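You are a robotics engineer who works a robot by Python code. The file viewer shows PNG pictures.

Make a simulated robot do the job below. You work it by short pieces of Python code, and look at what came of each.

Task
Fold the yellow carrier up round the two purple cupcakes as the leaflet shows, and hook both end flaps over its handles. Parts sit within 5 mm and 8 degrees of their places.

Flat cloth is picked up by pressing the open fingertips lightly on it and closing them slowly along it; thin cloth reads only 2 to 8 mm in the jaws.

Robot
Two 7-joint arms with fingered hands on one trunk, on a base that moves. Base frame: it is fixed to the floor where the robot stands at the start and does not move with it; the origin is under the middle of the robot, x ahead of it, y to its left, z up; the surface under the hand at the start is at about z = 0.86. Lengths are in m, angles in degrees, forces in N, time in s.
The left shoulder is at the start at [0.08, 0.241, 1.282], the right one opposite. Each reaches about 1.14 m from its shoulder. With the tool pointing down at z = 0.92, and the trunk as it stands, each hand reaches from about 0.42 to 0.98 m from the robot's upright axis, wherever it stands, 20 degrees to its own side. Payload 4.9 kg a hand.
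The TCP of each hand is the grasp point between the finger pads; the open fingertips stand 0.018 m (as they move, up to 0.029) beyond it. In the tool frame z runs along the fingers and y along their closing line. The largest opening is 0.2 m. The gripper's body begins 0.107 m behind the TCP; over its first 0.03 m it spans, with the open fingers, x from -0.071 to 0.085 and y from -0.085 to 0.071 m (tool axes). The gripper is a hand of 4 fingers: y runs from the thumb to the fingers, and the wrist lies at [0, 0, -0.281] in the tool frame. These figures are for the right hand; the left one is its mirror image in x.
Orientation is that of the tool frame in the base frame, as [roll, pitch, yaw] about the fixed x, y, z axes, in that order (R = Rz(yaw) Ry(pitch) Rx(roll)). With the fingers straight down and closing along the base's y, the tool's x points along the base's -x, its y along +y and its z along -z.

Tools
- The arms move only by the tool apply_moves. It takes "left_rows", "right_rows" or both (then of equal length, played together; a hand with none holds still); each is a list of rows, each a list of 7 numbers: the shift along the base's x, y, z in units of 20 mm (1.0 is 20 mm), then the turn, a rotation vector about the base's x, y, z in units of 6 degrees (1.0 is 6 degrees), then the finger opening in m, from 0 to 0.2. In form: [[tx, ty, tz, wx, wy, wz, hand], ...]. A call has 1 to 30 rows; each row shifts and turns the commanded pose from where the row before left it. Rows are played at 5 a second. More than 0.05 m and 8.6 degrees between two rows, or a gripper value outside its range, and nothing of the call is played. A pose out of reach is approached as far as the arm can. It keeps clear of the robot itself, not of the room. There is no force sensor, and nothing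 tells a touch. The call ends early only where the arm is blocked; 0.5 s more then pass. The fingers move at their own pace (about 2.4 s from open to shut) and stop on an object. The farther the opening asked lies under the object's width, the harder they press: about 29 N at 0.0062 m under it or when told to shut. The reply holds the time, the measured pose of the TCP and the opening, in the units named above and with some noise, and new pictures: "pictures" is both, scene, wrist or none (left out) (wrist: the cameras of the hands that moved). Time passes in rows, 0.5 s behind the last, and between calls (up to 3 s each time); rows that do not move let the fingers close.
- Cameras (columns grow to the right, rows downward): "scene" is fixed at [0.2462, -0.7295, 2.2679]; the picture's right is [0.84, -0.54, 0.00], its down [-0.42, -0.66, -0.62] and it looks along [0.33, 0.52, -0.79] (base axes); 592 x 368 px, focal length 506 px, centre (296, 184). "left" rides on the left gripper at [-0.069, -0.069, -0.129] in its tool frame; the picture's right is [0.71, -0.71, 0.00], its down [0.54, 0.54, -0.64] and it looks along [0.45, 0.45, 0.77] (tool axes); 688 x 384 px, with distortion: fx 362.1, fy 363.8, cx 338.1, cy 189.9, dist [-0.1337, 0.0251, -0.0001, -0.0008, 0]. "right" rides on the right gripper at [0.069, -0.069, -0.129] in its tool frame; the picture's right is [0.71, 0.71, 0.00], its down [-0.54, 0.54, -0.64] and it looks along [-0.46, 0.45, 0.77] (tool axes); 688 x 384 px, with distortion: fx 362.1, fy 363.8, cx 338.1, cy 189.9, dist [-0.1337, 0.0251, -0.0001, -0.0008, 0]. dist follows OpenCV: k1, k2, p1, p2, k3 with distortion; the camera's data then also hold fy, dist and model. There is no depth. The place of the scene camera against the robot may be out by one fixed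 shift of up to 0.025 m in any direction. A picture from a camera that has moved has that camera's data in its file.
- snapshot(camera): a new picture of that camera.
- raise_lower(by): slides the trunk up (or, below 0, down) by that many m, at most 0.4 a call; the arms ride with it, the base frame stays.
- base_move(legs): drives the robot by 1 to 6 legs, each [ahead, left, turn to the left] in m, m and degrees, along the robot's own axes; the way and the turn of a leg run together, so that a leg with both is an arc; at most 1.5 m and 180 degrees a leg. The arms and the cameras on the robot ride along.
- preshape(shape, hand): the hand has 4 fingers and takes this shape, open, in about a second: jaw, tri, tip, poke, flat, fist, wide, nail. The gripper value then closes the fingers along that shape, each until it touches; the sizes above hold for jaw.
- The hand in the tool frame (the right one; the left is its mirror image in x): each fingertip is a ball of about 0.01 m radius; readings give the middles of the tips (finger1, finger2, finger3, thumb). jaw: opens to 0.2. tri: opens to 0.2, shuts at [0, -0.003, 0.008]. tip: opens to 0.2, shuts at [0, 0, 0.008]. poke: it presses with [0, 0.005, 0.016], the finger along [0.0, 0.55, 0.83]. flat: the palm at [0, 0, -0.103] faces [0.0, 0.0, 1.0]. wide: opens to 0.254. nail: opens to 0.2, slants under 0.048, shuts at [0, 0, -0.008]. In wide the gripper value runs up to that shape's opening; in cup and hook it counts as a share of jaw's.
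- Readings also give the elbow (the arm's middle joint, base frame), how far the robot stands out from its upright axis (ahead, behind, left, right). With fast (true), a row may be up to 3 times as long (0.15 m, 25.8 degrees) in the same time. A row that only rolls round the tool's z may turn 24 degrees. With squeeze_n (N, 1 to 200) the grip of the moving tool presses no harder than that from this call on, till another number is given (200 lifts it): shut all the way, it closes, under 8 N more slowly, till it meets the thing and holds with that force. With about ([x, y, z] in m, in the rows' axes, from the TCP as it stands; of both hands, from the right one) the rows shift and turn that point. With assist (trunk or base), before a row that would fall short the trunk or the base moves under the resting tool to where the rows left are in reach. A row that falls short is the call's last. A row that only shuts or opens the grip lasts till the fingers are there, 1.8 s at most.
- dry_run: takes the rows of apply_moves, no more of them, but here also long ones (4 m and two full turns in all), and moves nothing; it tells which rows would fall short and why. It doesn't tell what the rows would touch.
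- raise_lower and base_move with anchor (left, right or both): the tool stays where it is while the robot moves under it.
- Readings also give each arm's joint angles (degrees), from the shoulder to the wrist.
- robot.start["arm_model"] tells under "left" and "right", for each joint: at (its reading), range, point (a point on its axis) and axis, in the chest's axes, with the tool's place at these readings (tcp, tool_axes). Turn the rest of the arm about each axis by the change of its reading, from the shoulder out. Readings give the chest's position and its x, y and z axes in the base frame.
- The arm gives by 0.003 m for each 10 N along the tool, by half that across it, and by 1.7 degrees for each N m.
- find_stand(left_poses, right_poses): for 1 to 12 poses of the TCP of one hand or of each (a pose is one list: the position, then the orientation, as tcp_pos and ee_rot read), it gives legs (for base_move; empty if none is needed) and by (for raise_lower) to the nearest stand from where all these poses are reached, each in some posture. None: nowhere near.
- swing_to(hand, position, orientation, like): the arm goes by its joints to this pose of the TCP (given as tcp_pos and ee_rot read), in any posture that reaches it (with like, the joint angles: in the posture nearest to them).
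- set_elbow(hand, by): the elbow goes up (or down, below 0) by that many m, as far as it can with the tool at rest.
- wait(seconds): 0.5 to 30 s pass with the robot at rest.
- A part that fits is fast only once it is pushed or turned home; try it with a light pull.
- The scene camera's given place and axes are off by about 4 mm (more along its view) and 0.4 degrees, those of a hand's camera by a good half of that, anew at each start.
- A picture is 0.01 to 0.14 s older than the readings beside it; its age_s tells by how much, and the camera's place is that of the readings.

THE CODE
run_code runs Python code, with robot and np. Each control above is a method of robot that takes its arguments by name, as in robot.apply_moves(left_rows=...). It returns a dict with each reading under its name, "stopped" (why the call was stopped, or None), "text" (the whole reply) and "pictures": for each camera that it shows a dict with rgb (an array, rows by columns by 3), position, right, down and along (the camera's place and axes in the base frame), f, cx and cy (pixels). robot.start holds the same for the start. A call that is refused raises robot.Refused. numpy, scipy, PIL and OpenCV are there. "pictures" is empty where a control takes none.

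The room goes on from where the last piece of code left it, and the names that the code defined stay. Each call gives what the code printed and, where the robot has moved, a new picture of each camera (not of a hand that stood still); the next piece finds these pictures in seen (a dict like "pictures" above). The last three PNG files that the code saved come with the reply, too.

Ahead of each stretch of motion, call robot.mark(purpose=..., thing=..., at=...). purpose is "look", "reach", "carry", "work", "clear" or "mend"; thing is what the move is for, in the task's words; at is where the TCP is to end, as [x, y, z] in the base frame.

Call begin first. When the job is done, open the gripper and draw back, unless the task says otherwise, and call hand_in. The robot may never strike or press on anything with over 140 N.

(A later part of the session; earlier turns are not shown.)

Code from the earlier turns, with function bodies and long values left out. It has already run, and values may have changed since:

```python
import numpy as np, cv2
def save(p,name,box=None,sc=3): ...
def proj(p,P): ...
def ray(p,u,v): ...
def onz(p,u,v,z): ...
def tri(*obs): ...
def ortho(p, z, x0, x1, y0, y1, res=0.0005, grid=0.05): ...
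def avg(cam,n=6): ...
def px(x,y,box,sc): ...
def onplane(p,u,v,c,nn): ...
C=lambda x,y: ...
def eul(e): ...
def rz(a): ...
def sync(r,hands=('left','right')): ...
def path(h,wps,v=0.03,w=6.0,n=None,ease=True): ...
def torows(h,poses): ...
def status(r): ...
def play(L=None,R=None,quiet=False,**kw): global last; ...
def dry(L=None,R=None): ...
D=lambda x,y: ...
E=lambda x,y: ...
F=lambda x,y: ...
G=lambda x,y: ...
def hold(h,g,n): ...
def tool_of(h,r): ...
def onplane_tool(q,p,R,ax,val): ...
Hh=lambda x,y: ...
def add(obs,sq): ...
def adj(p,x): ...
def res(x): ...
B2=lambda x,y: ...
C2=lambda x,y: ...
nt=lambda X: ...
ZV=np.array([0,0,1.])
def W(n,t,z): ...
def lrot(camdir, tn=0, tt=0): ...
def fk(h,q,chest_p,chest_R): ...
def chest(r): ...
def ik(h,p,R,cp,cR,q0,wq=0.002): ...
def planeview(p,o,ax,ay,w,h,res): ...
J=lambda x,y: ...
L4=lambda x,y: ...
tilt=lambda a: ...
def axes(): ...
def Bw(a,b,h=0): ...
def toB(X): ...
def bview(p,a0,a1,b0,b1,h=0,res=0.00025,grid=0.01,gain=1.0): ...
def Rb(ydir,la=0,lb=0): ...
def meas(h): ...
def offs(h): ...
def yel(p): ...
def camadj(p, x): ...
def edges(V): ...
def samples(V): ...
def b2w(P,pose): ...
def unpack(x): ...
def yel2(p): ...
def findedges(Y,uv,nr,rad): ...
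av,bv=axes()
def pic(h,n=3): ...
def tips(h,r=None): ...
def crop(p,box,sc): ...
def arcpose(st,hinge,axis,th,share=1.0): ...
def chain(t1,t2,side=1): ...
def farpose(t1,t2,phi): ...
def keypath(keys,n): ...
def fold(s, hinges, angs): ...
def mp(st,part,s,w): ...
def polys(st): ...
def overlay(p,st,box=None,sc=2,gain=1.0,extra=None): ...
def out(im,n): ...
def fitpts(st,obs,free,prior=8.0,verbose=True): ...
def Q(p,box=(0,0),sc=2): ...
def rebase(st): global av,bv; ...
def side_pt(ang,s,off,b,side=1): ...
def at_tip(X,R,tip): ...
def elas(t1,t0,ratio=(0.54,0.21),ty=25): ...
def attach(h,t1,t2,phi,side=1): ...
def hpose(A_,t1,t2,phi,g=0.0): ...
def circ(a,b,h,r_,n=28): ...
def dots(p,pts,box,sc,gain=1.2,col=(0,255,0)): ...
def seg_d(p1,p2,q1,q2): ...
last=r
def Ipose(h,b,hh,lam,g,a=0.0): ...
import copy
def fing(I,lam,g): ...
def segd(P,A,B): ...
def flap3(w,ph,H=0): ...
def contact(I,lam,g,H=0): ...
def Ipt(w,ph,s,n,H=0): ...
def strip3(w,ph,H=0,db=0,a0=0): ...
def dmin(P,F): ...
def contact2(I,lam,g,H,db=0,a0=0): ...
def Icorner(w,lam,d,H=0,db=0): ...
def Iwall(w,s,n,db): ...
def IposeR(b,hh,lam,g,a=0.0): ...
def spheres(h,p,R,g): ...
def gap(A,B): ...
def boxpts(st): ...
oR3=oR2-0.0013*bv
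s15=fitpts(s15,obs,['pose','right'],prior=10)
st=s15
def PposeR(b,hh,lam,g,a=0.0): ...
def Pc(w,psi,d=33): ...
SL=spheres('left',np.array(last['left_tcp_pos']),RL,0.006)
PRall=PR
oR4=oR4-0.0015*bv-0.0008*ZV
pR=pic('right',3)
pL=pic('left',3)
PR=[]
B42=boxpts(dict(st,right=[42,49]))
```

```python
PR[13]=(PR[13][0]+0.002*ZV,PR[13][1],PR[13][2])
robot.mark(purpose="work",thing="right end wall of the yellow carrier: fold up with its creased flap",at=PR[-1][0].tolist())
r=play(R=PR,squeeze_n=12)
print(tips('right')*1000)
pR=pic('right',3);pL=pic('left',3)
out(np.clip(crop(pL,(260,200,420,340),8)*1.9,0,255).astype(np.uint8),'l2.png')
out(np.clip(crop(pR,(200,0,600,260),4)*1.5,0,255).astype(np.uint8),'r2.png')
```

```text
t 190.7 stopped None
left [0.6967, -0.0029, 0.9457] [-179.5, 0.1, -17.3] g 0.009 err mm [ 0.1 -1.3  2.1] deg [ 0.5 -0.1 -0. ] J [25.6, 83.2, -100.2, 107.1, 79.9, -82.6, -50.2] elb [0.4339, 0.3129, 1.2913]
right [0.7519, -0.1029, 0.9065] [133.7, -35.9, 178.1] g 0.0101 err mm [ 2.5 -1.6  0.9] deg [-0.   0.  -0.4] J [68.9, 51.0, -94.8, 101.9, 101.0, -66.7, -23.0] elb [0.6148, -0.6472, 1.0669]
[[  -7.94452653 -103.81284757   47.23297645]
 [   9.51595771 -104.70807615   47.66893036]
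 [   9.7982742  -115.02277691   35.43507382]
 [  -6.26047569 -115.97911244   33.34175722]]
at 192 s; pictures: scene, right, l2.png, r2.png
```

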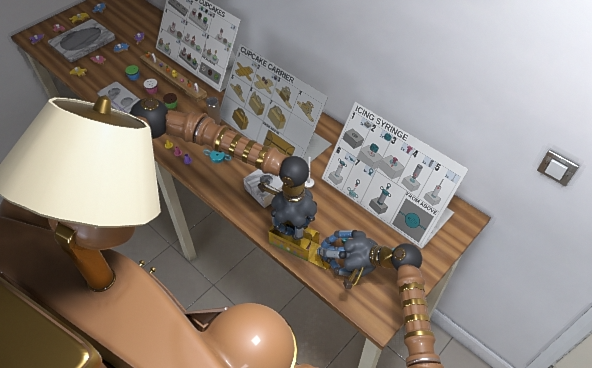

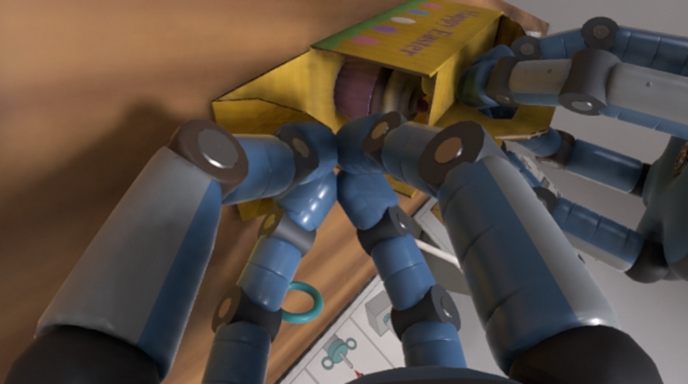

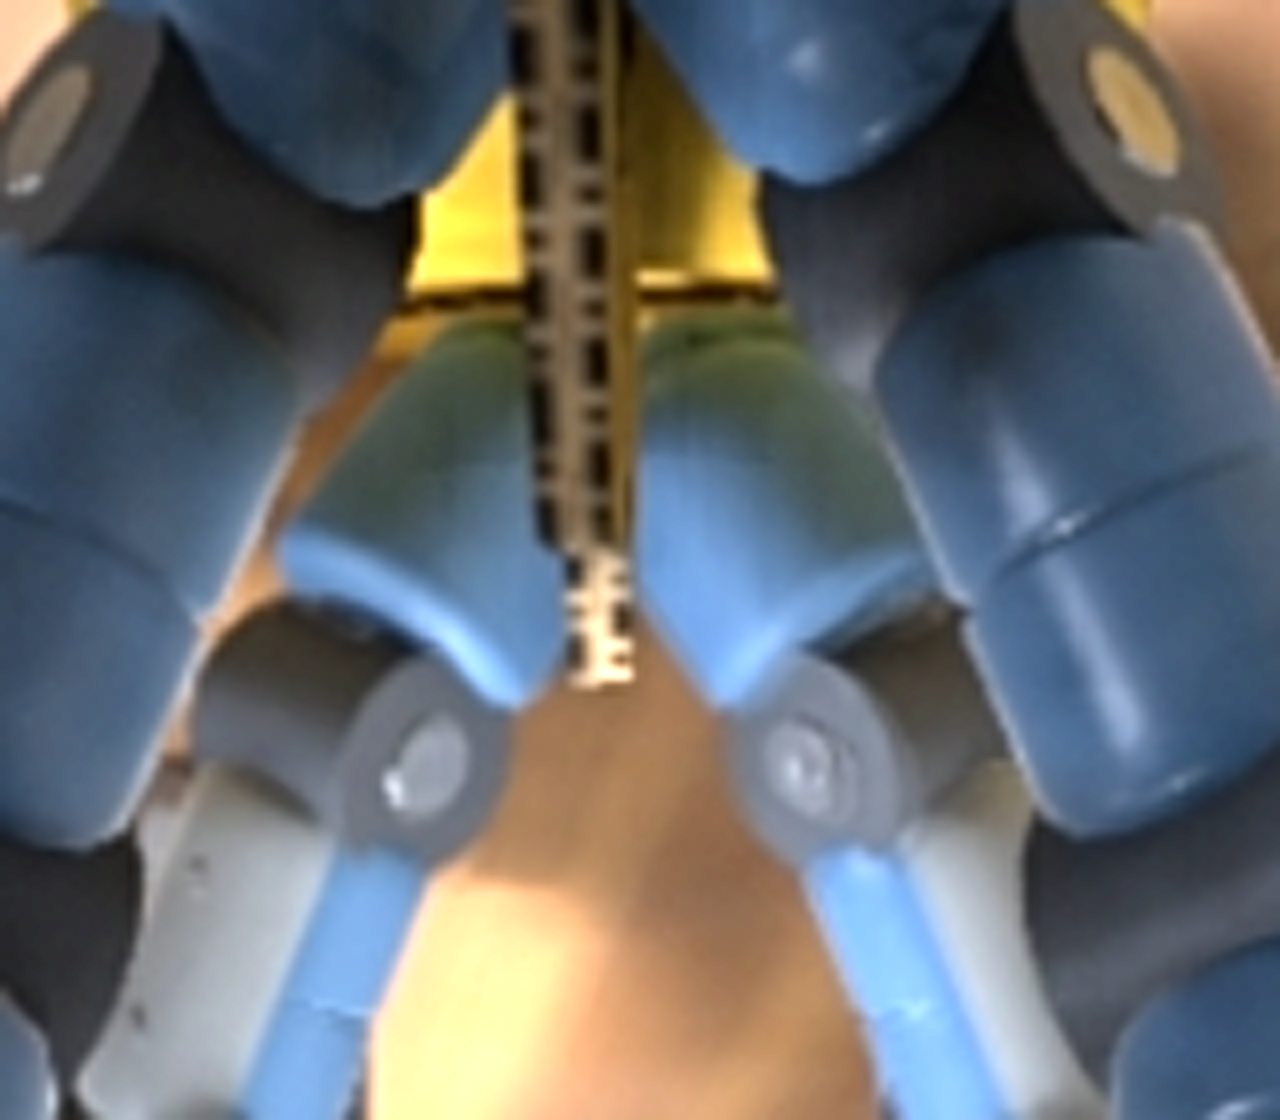

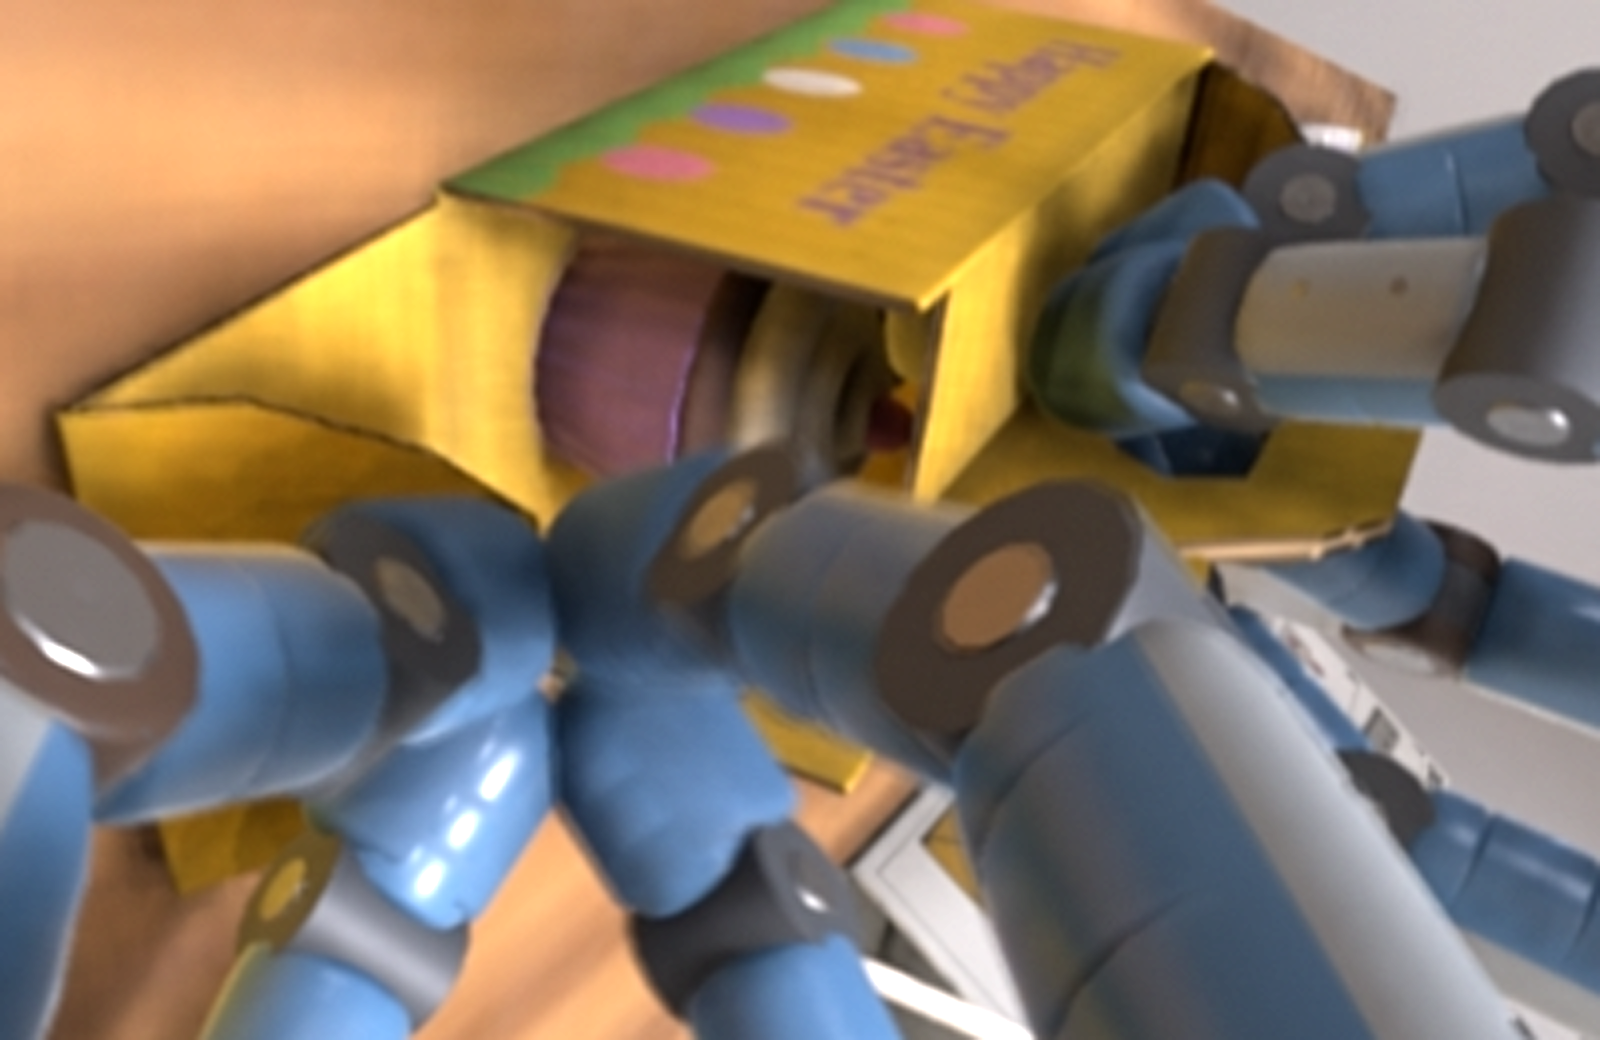

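```python
qL=Q(pL,(260,200),8);qR=Q(pR,(200,0),4)
s16=copy.deepcopy(s15); s16['right']=[2,135]
obs=[(qR(920,303),'near',102,-70),(qR(441,188),'near',35.5,-70),(qR(1211,50),'near',102,70),(qR(848,790),'far',102,-70),(qR(58,412),'right',137,-34.2),(qR(240,398),'right',154.9,-32.1),(qR(420,448),'right',174.9,-22),(qR(180,893),'right',137,34.2)]
s16=fitpts(s16,obs,['pose','right'],prior=20)
print([(toB(mp(s16,'right',s,0))*1000).round(1) for s in(71,137,170,187)])
out(overlay(pR,s16,(200,0,600,260),4,1.5),'r1.png')
pS=pic('scene',3); out(overlay(pS,s16,(250,190,400,300),9,1.2),'s.png')
print(last['text'])
```

```text
{'pose': [-0.8, 0.3, 0.6], 'far': [92.2, 90.4, -96.7], 'near': [89.5, 93.3, -93.4], 'left': [89.6, 39.9], 'right': [2.5, 142.8]} res [0.3 1.8 0.3 3.5 0.3 1.  1.3 0.4]
[array([ -0. , -70.7,  -0.9]), array([   0.7, -136.6,    2. ]), array([   0.4, -109.5,   20.8]), array([  0.3, -95.5,  30.5])]
t: 190.7
left_tcp_pos: [0.6967, -0.0029, 0.9457]
left_ee_rot: [-179.5, 0.1, -17.3]
left_grip_width: 0.009
left_shape: jaw
left_fingertips: [[-0.012, -0.0005, 0.0067], [0.0003, 0.0121, 0.0055], [0.0103, -0.0013, 0.0073], [-0.0002, -0.0107, 0.0071]]
left_joint angles: [25.6, 83.2, -100.2, 107.1, 79.9, -82.6, -50.2]
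left_elbow: [0.4339, 0.3129, 1.2913]
right_tcp_pos: [0.7519, -0.1029, 0.9065]
right_ee_rot: [133.7, -35.9, 178.1]
right_grip_width: 0.0101
right_shape: jaw
right_fingertips: [[0.0135, 0.0003, 0.0085], [0.0011, 0.0126, 0.0076], [-0.0104, 0.0016, 0.0059], [-0.0007, -0.0114, 0.0062]]
right_joint angles: [68.9, 51.0, -94.8, 101.9, 101.0, -66.7, -23.0]
right_elbow: [0.6148, -0.6472, 1.0669]
right joints allow a turn about the tool's z of: [230.0, -150.0]
trunk travel left (down, up): [-0.368, 0.472]
robot x, y, heading: [0.1588, -0.2562, 25.4]
stands out: [0.679, 0.3, 0.465, 0.643]
chest position: [0.1633, -0.2554, 1.3506]
chest axes: [[0.902, 0.4318, -0.0042], [-0.4318, 0.902, 0.001], [0.0042, 0.0009, 1.0]]
at 192 s; pictures: r1.png, s.png
```

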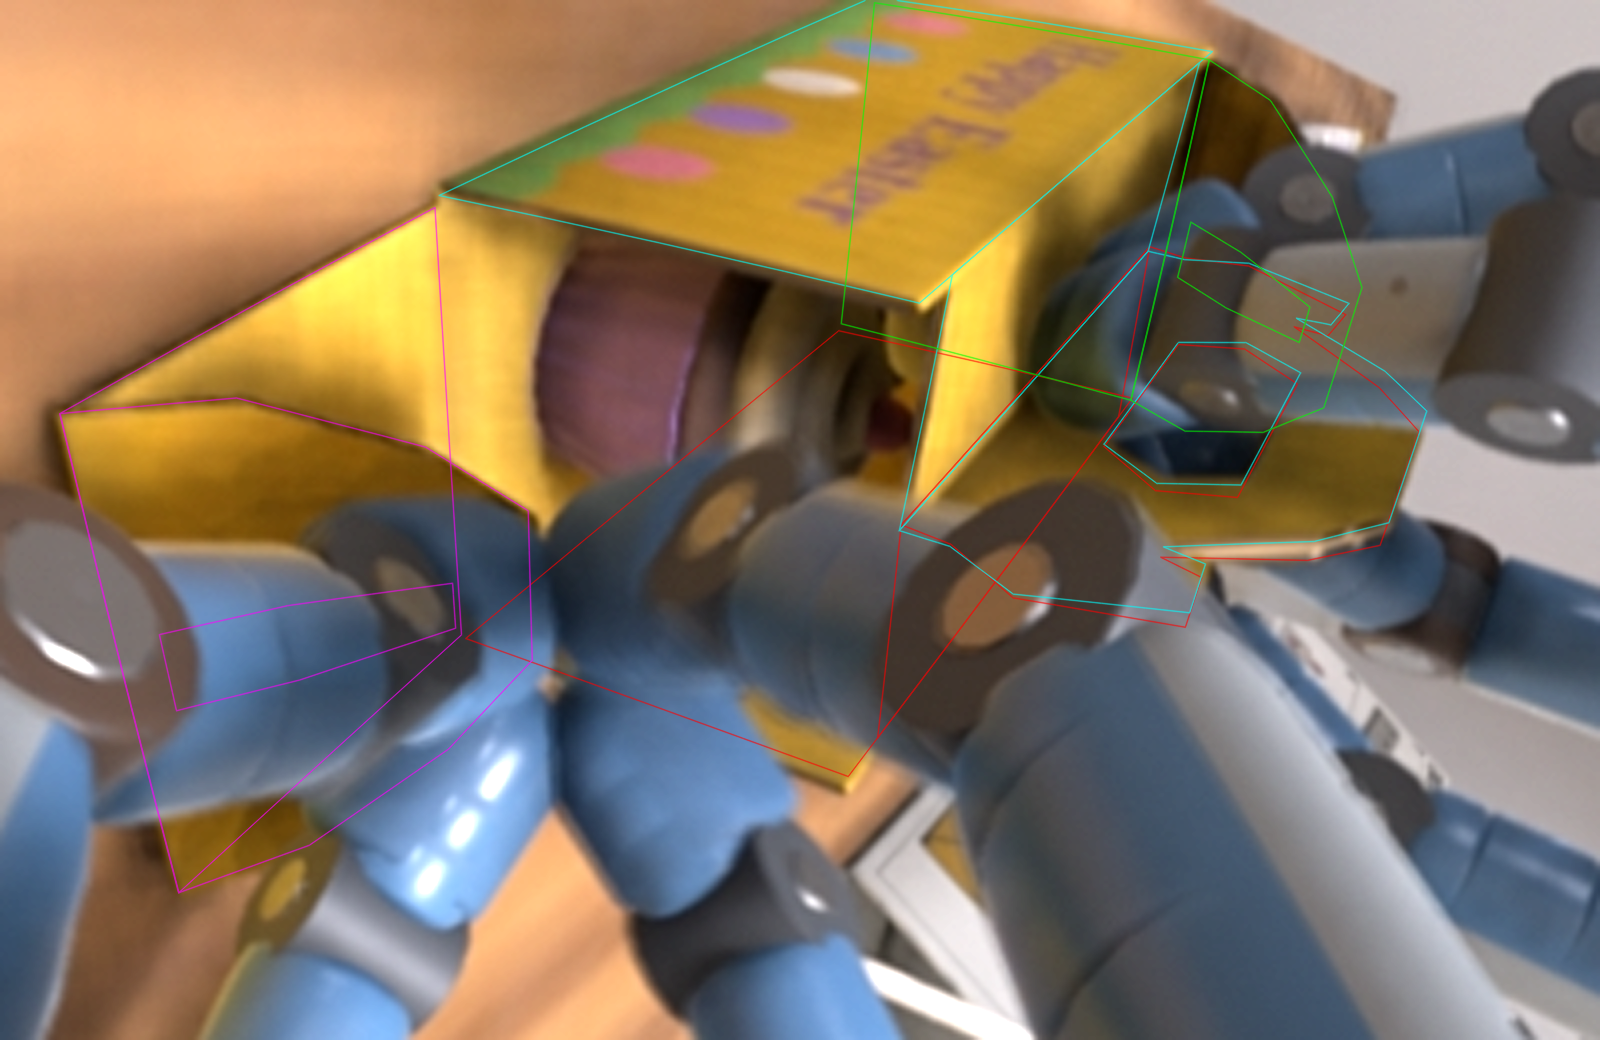

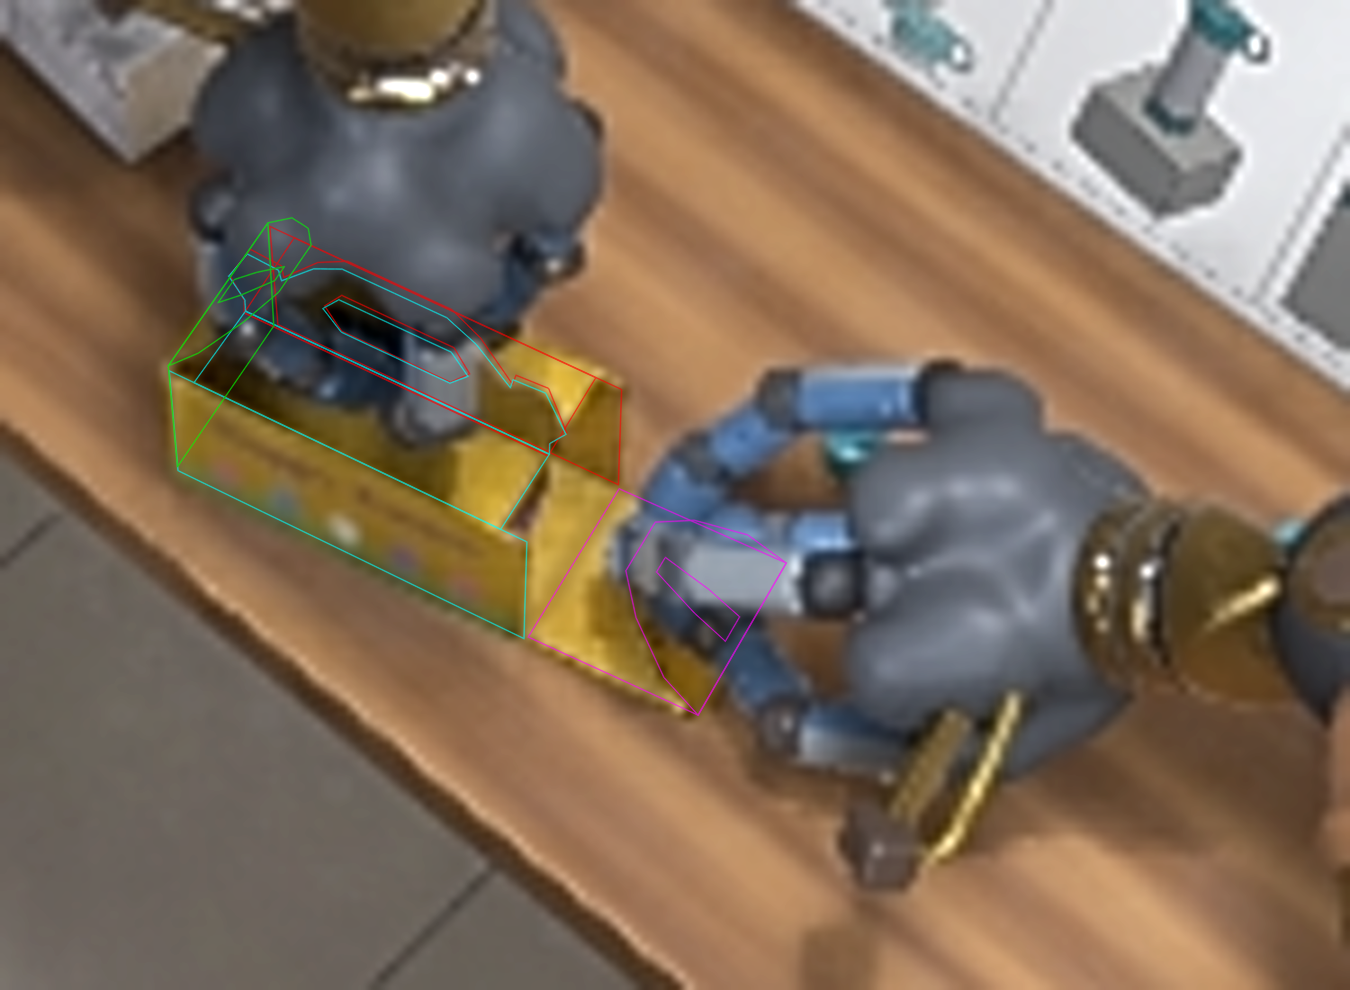

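```python
st=s16
PR=[]
for b,hh,lam,g in[(111,44,55,.004),(114,51,52,.004),(118,61,46.5,.004),(122,71,40,.012),(125,80,33,.022),(127,86,26,.032),(128,89,20,.041),(128,90,16,.047),(128,90,14,.051)]:
    q=PposeR(b,hh,lam,g,0.0); PR.append((q[0]+oR3-0.0006*av,q[1],g)); print(round(gap(SL,spheres('right',*q))*1000),end=' ')
robot.mark(purpose="mend",thing="right end flap: let go of the over-folded flap",at=PR[-1][0].tolist())
r=play(R=PR,squeeze_n=12)
print(tips('right')*1000)
pR=pic('right',3);pL=pic('left',3);pS=pic('scene',3)
out(np.clip(crop(pL,(260,180,420,340),7)*1.9,0,255).astype(np.uint8),'l2.png')
out(np.clip(crop(pR,(200,0,600,260),4)*1.5,0,255).astype(np.uint8),'r2.png')
```

```text
64 63 61 55 48 42 34 28 25 t 193.9 stopped None
left [0.6968, -0.0034, 0.9459] [-179.6, 0.0, -17.3] g 0.0085 err mm [ 0.2 -1.8  2.3] deg [ 0.4 -0.1 -0. ] J [25.6, 83.4, -100.0, 107.3, 80.1, -82.7, -50.0] elb [0.4369, 0.313, 1.2927]
right [0.7582, -0.1146, 0.9616] [170.0, -9.9, 163.4] g 0.0504 err mm [2.2 1.3 1.2] deg [ 0.   0.  -0.2] J [51.1, 76.8, -95.4, 115.0, 82.1, -78.3, 16.9] elb [0.7452, -0.5897, 1.2436]
[[ -23.15602618 -103.8074296    97.62546602]
 [  25.98966173 -103.16440607   97.07059543]
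 [  25.55645544 -151.96600563   85.28262643]
 [ -23.30202819 -150.97108956   85.1131576 ]]
at 194 s; pictures: scene, right, l2.png, r2.png
```

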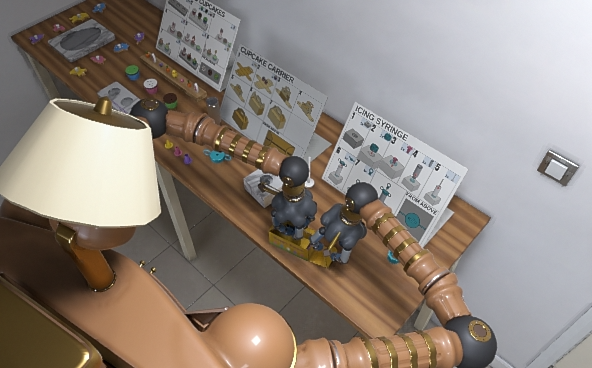

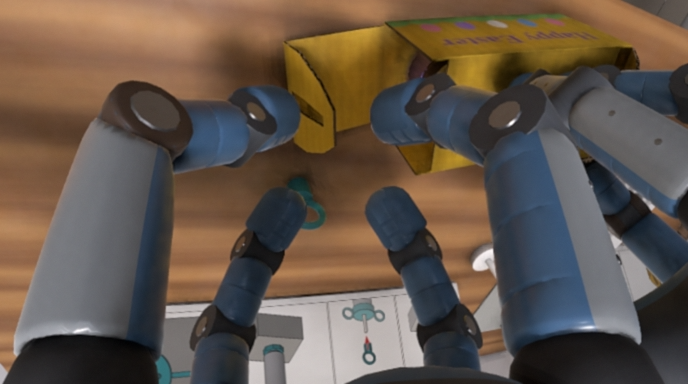

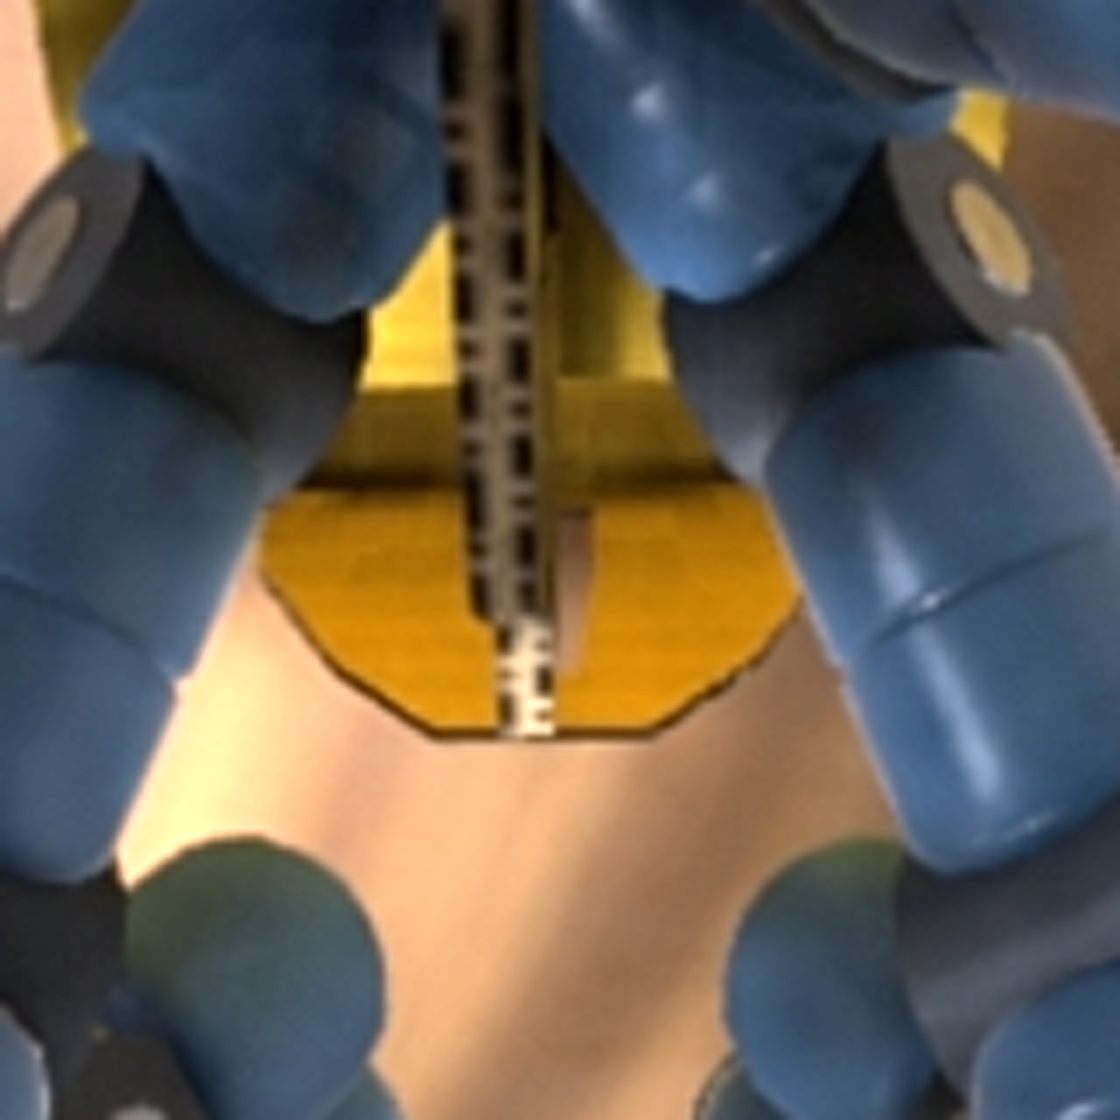

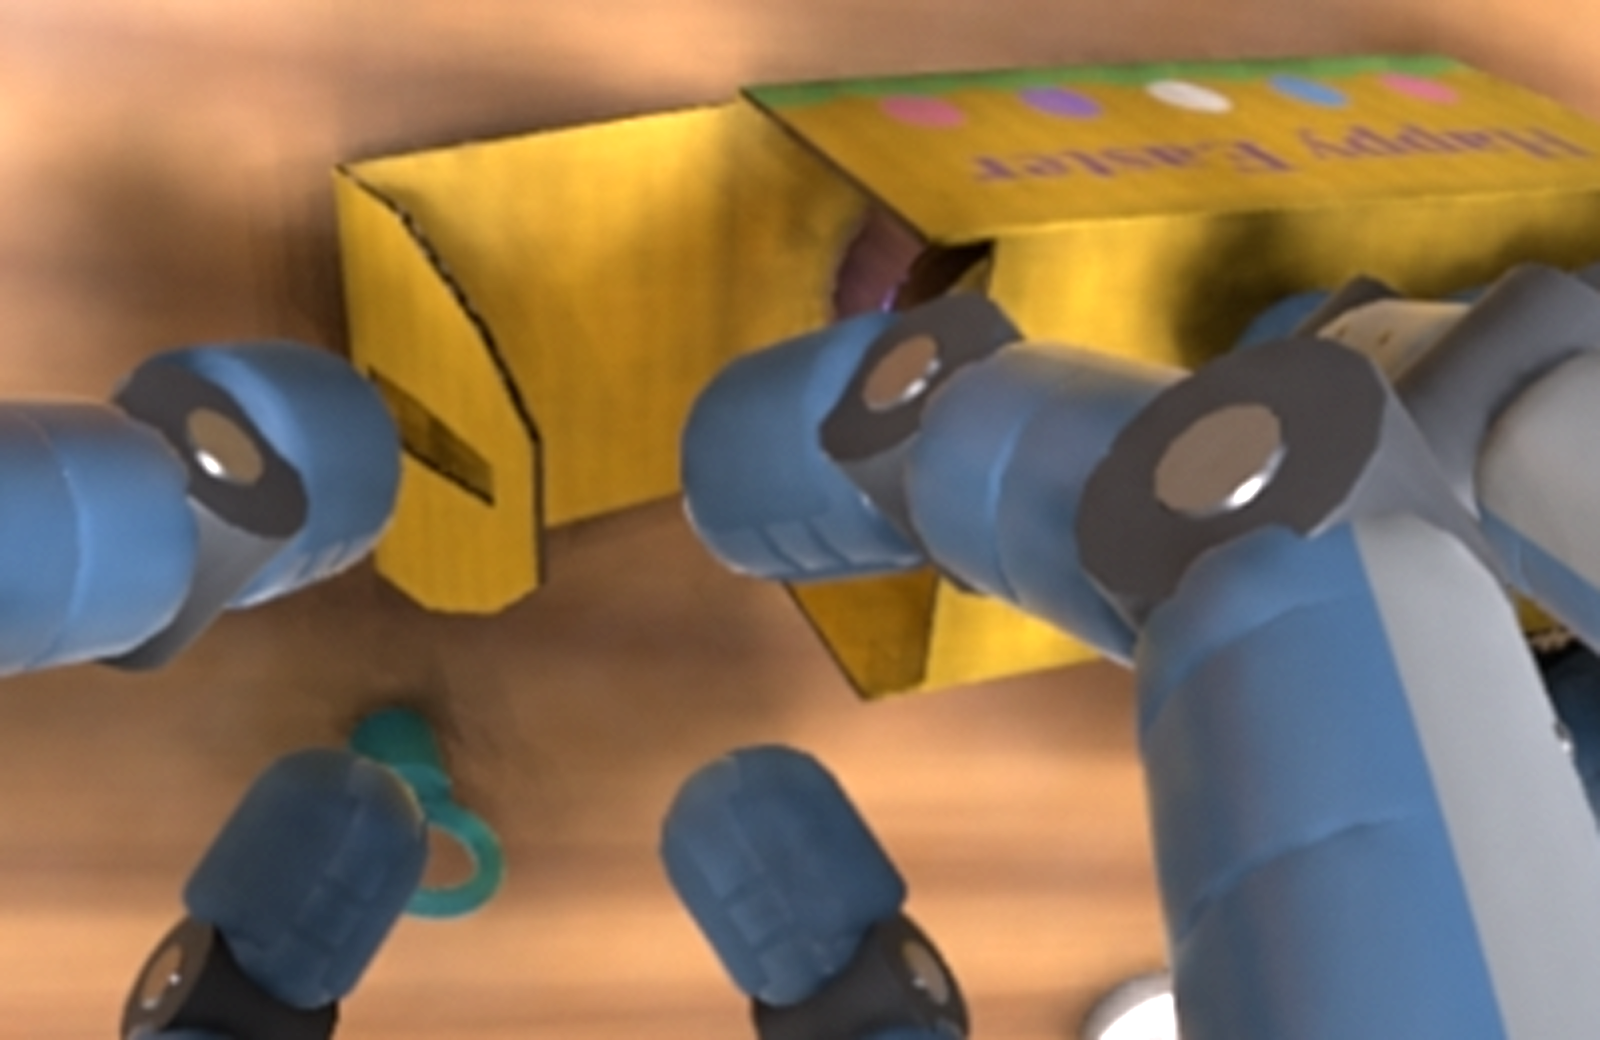

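```python
qL=Q(pL,(260,180),7);qR=Q(pR,(200,0),4)
s17=copy.deepcopy(s16); s17['right']=[8,95]
obs=[(qR(930,245),'near',102,-70),(qR(741,88),'near',35.5,-70),(qR(1455,58),'near',35.5,70),(qR(868,700),'far',102,-70),(qR(338,167),'right',137,-34.2),(qR(402,213),'right',154.9,-32.1),(qR(478,322),'right',174.9,-22),(qR(535,438),'right',186.9,-11),(qR(540,582),'right',186.9,11),(qR(492,613),'right',174.9,22),(qR(430,609),'right',154.9,32.1),(qR(378,570),'right',137,34.2),
(qL(432,738),'right',186.9,-11),(qL(650,738),'right',186.9,11),(qL(545,490),'right',137,0)]
s17=fitpts(s17,obs,['pose','right'],prior=20)
print([(toB(mp(s17,'right',s,0))*1000).round(1) for s in(71,137,170,187)])
out(overlay(pR,s17,(200,0,600,260),4,1.5),'r1.png')
```

```text
{'pose': [-0.9, -0.3, 0.9], 'far': [92.2, 90.4, -96.7], 'near': [89.5, 93.3, -93.4], 'left': [89.6, 39.9], 'right': [11.0, 98.5]} res [2.9 1.6 4.5 4.6 0.2 0.5 2.1 0.8 0.5 0.9 0.9 0.9 0.2 0.5 0.3]
[array([  0.1, -71.3,  -0.9]), array([   1.1, -136.1,   11.7]), array([   0.9, -125.1,   42.8]), array([   0.8, -119.4,   58.8])]
at 194 s; pictures: r1.png
```

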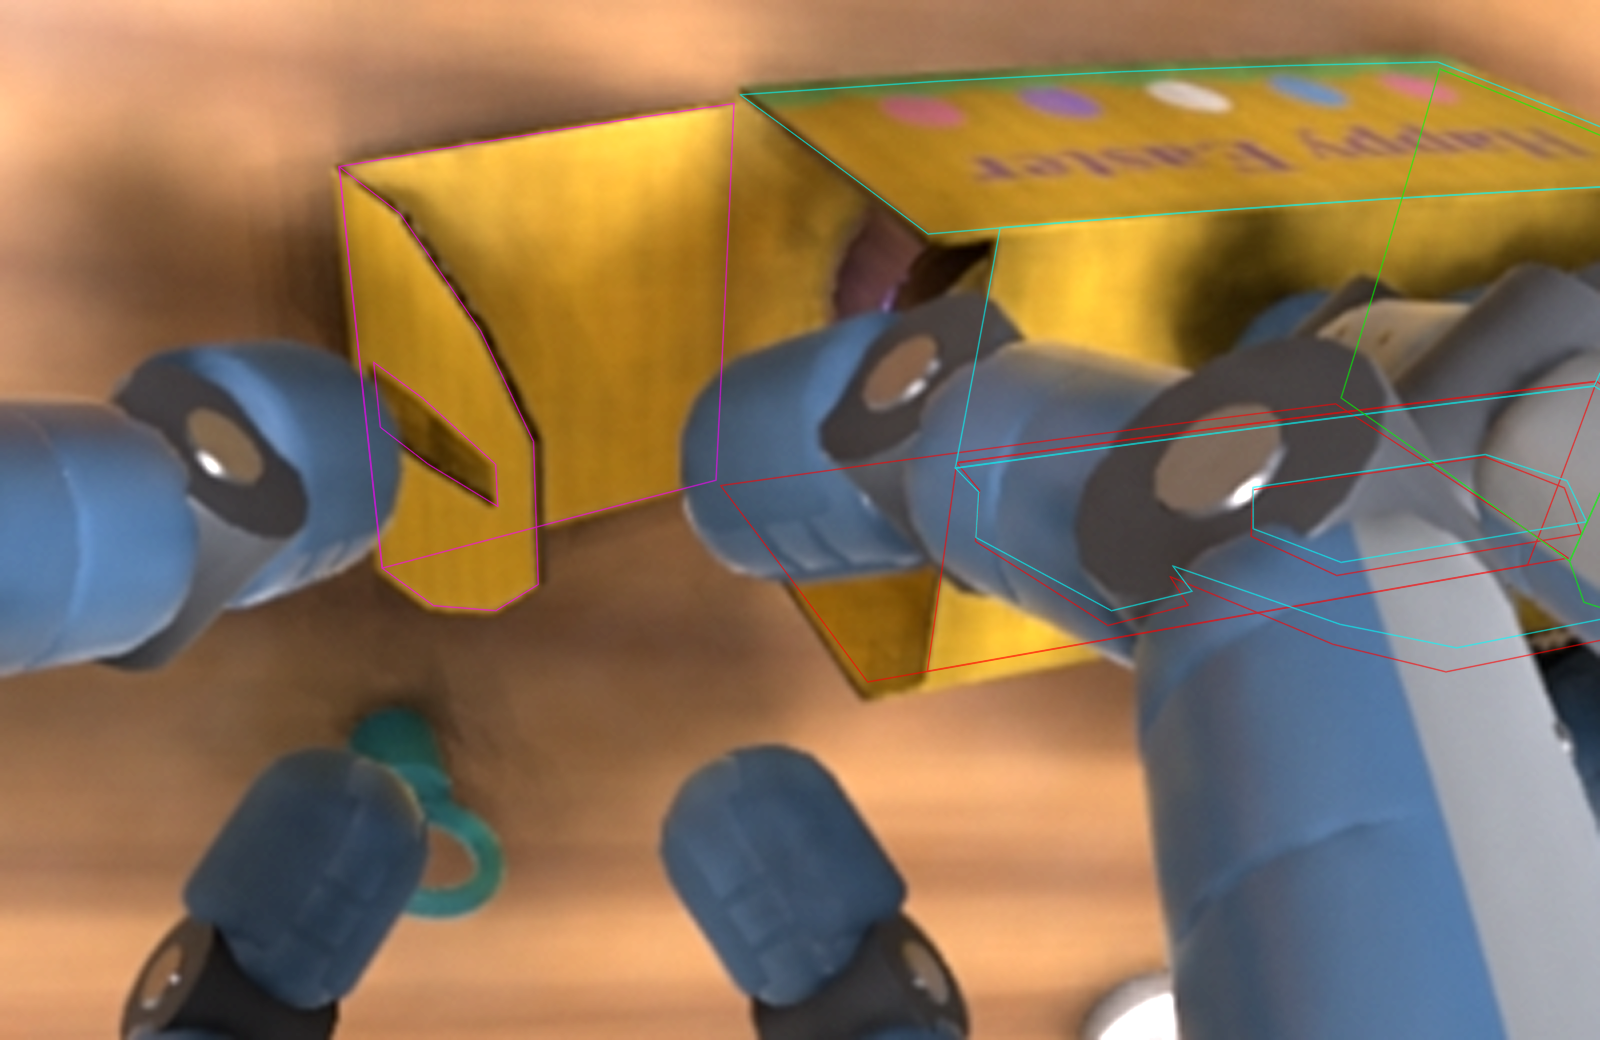

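```python
st=s17
oR5=oR3-0.0016*av-0.0003*ZV
rows=[(127.5,86,13.5,.047),(127,76,12,.043),(126.5,63,10,.039),(126,51,9,.034),(126,43.5,8,.026),(126,41,8,.016),(126,40.7,8,0.0),(126,40.7,8,0.0)]
for w,psi,lam in[(14,109,8.5),(20,108,10),(28,106.5,12.5),(36.5,105,15.5),(44.5,104,18.5),(51.5,103,21.5),(57,102.3,24),(60.5,102,25.3),(62,102,26)]: rows.append((*Pc(w,psi,30.5),lam,0.0))
PR=[]
for b,hh,lam,g in rows:
    q=PposeR(b,hh,lam,g,0.5); PR.append((q[0]+oR5,q[1],g)); S=spheres('right',q[0],q[1],max(g,0.006))
    print(round(b,1),round(hh,1),'hands',round(gap(SL,S)*1000,1),'flap now',round(gap(S,boxpts(st))*1000,1))
robot.mark(purpose="mend",thing="right end flap: open its crease to 40 degrees and raise the wall",at=PR[-1][0].tolist())
r=play(R=PR,squeeze_n=12)
print(tips('right')*1000)
pR=pic('right',3);pL=pic('left',3)
out(overlay(pR,dict(st,right=[62,40]),(200,0,600,260),4,1.5),'r1.png')
out(overlay(pL,dict(st,right=[62,40]),(250,200,430,360),7,1.6),'l1.png')
```

```text
127.5 86 hands 25.1 flap now 26.6
127 76 hands 22.3 flap now 16.7
126.5 63 hands 17.5 flap now 6.7
126 51 hands 16.1 flap now 2.5
126 43.5 hands 15.1 flap now 1.8
126 41 hands 15.7 flap now 1.2
126 40.7 hands 15.7 flap now -2.5
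126 40.7 hands 15.7 flap now -2.5
125.3 43.9 hands 15.6 flap now -2.4
123.8 50.7 hands 16.5 flap now -3.6
120.8 59.3 hands 18.5 flap now -3.6
116.4 67.8 hands 20.7 flap now -2.8
110.9 75.0 hands 22.1 flap now 1.8
105.4 80.5 hands 23.5 flap now 7.6
100.6 84.3 hands 21.9 flap now 12.6
97.4 86.4 hands 19.6 flap now 14.0
95.8 87.2 hands 18.5 flap now 13.0
t 198.5 stopped None
left [0.6974, -0.0018, 0.9445] [-179.5, 0.0, -17.3] g 0.008 err mm [ 0.8 -0.2  0.9] deg [ 0.5 -0.1 -0. ] J [25.6, 83.2, -100.3, 107.1, 79.8, -82.5, -50.1] elb [0.4323, 0.313, 1.2912]
right [0.7428, -0.0889, 0.9581] [160.9, -18.0, 165.6] g 0.0183 err mm [1.4 0.2 1.4] deg [ 0.1 -0.1 -0.2] J [54.6, 70.4, -94.5, 114.2, 84.5, -72.1, 10.7] elb [0.7192, -0.6058, 1.1982]
[[  -7.99288069  -91.3376559    96.35320895]
 [   7.7769823   -91.27010345   95.6554569 ]
 [   9.15844849 -106.29320966   86.77076045]
 [  -9.08614754 -106.37279592   87.34380651]]
at 199 s; pictures: scene, right, r1.png, l1.png
```

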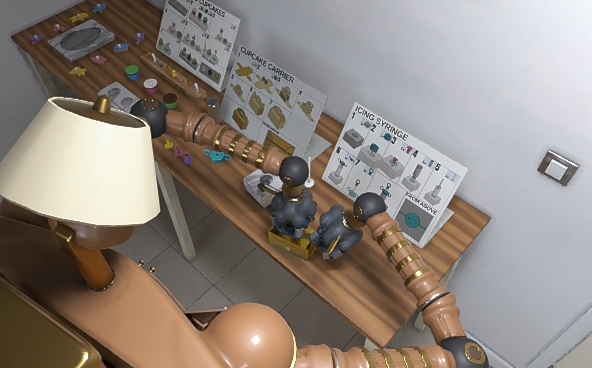

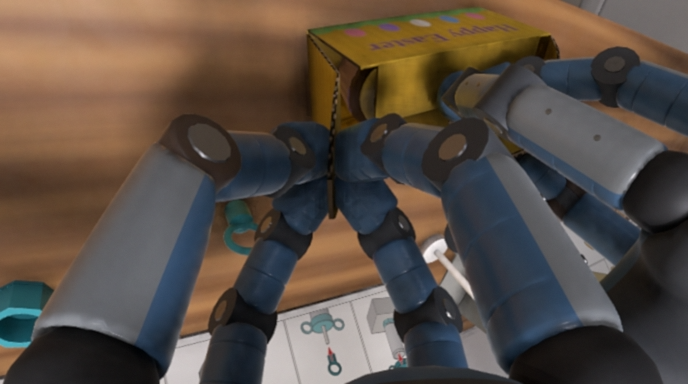

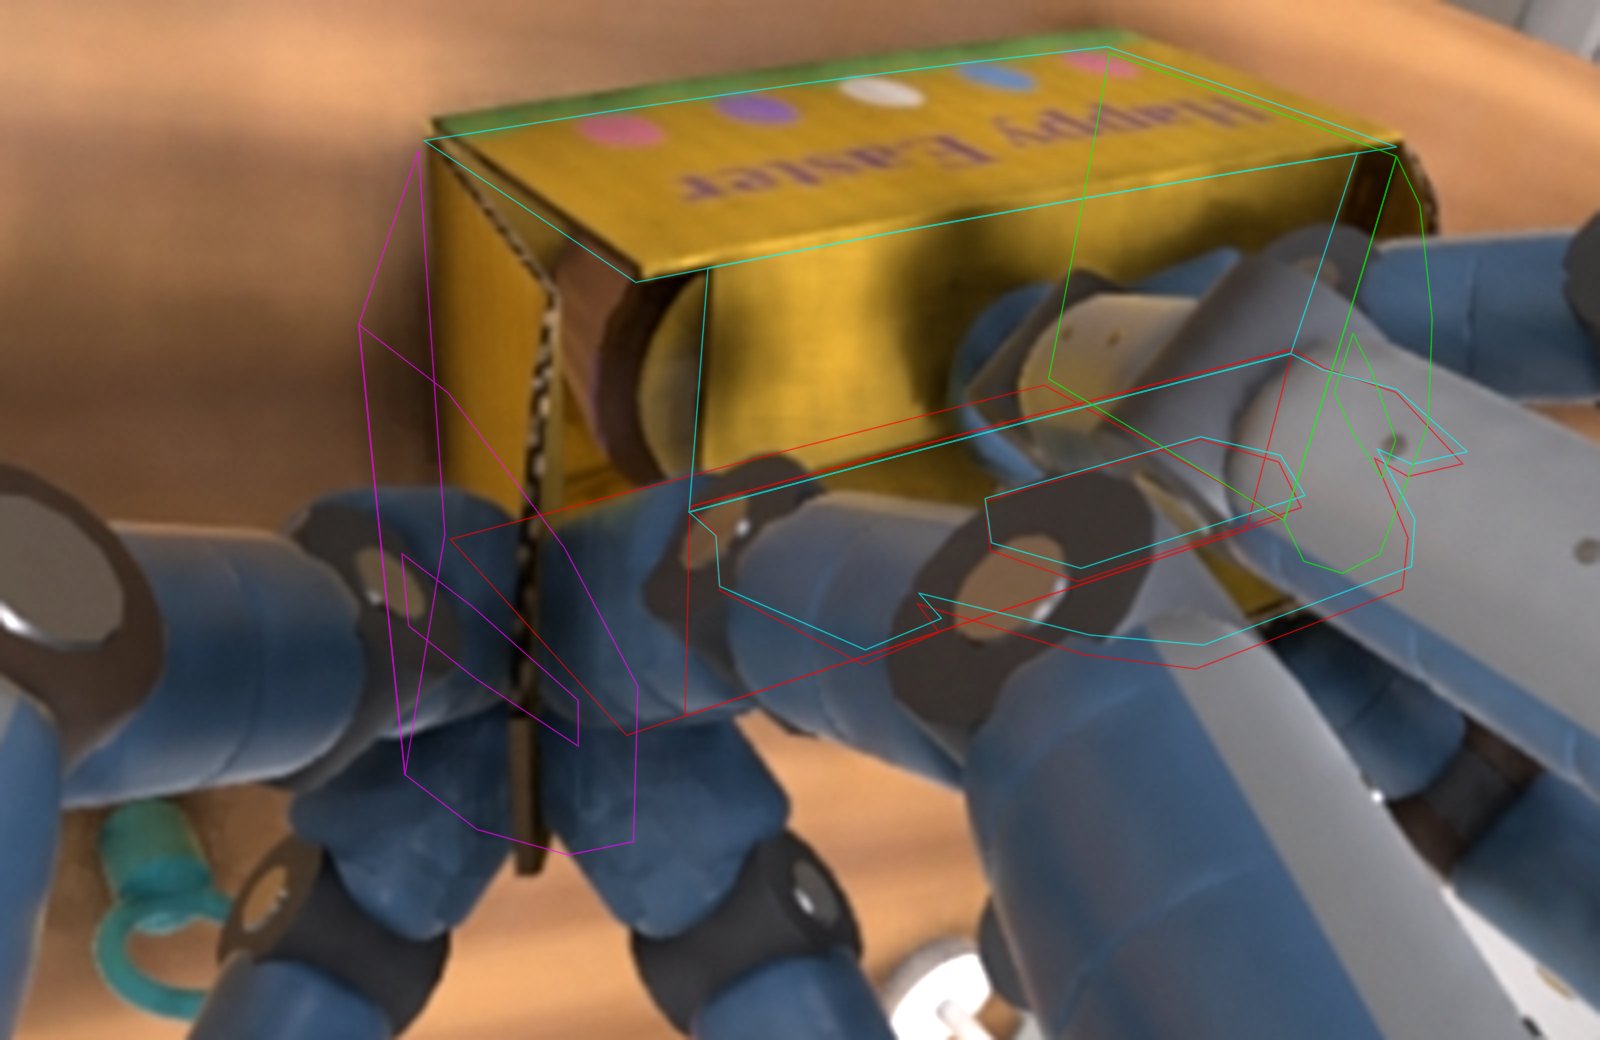

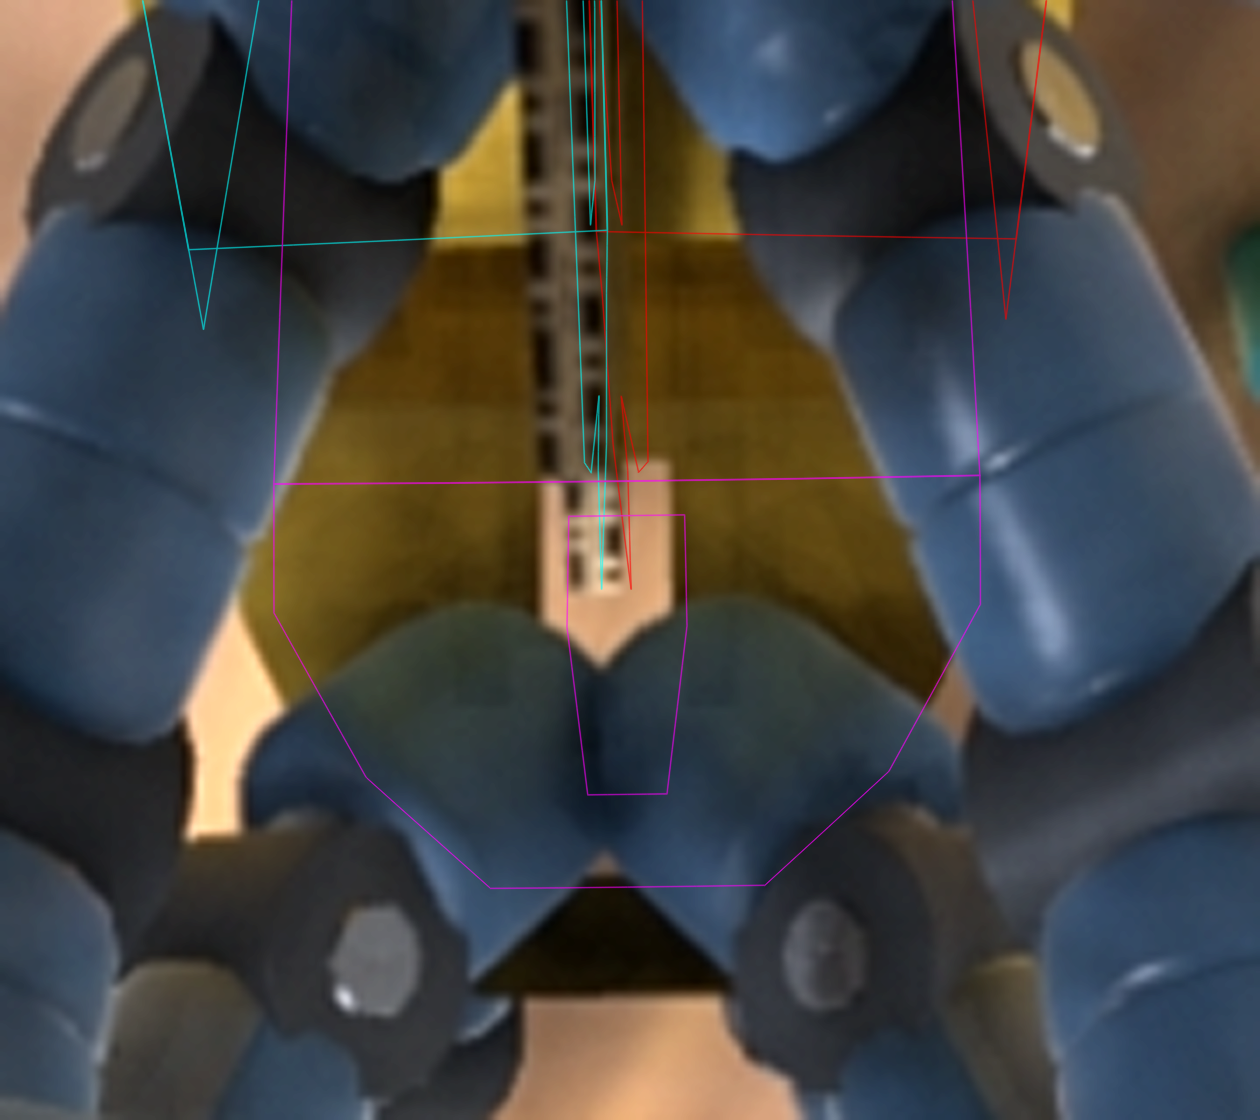

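```python
qL=Q(pL,(250,200),7);qR=Q(pR,(200,0),4)
s18=copy.deepcopy(s17); s18['right']=[80,-15]
obs=[(qR(641,273),'near',102,-70),(qR(432,120),'near',35.5,-70),(qR(1118,30),'near',35.5,70),(qR(1402,133),'near',102,70),(qR(553,292),'right',137,-34.2),(qR(527,715),'right',186.9,-11),(qR(528,875),'right',186.9,11),
(qL(478,993),'right',186.9,-11),(qL(730,993),'right',186.9,11),(qL(670,460),'right',142,5.5),(qL(238,597),'right',154.9,-32.1),(qL(575,595),'near',174.5,-57.8),(qL(613,595),'far',174.5,-57.8)]
s18=fitpts(s18,obs,['pose','right'],prior=20)
print([(toB(mp(s18,'right',s,0))*1000).round(1) for s in(71,137,170,187)])
p_,R_=tool_of('right',last)
print('hinge, tip in tool',[(R_.inv().apply(mp(s18,'right',s,0)-p_)*1000).round(1) for s in(137,187)])
out(overlay(pR,s18,(200,0,600,260),4,1.5),'r1.png')
out(np.clip(crop(pL,(200,0,460,200),5)*1.6,0,255).astype(np.uint8),'l3.png')
```

```text
{'pose': [-2.9, 0.3, 0.9], 'far': [92.2, 90.4, -96.7], 'near': [89.5, 93.3, -93.4], 'left': [89.6, 39.9], 'right': [81.2, -20.9]} res [2.  1.7 1.7 0.2 0.5 0.6 0.6 1.  1.4 1.6 0.5 1.6 1.6]
[array([ -1.8, -70.7,  -0.9]), array([ -1.7, -80.8,  64.3]), array([ -1.4, -97.2,  93. ]), array([  -1.3, -105.6,  107.8])]
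hinge, tip in tool [array([ 3.5,  1.3, 36.3]), array([  0.8,  -0.6, -13.6])]
at 199 s; pictures: r1.png, l3.png
```

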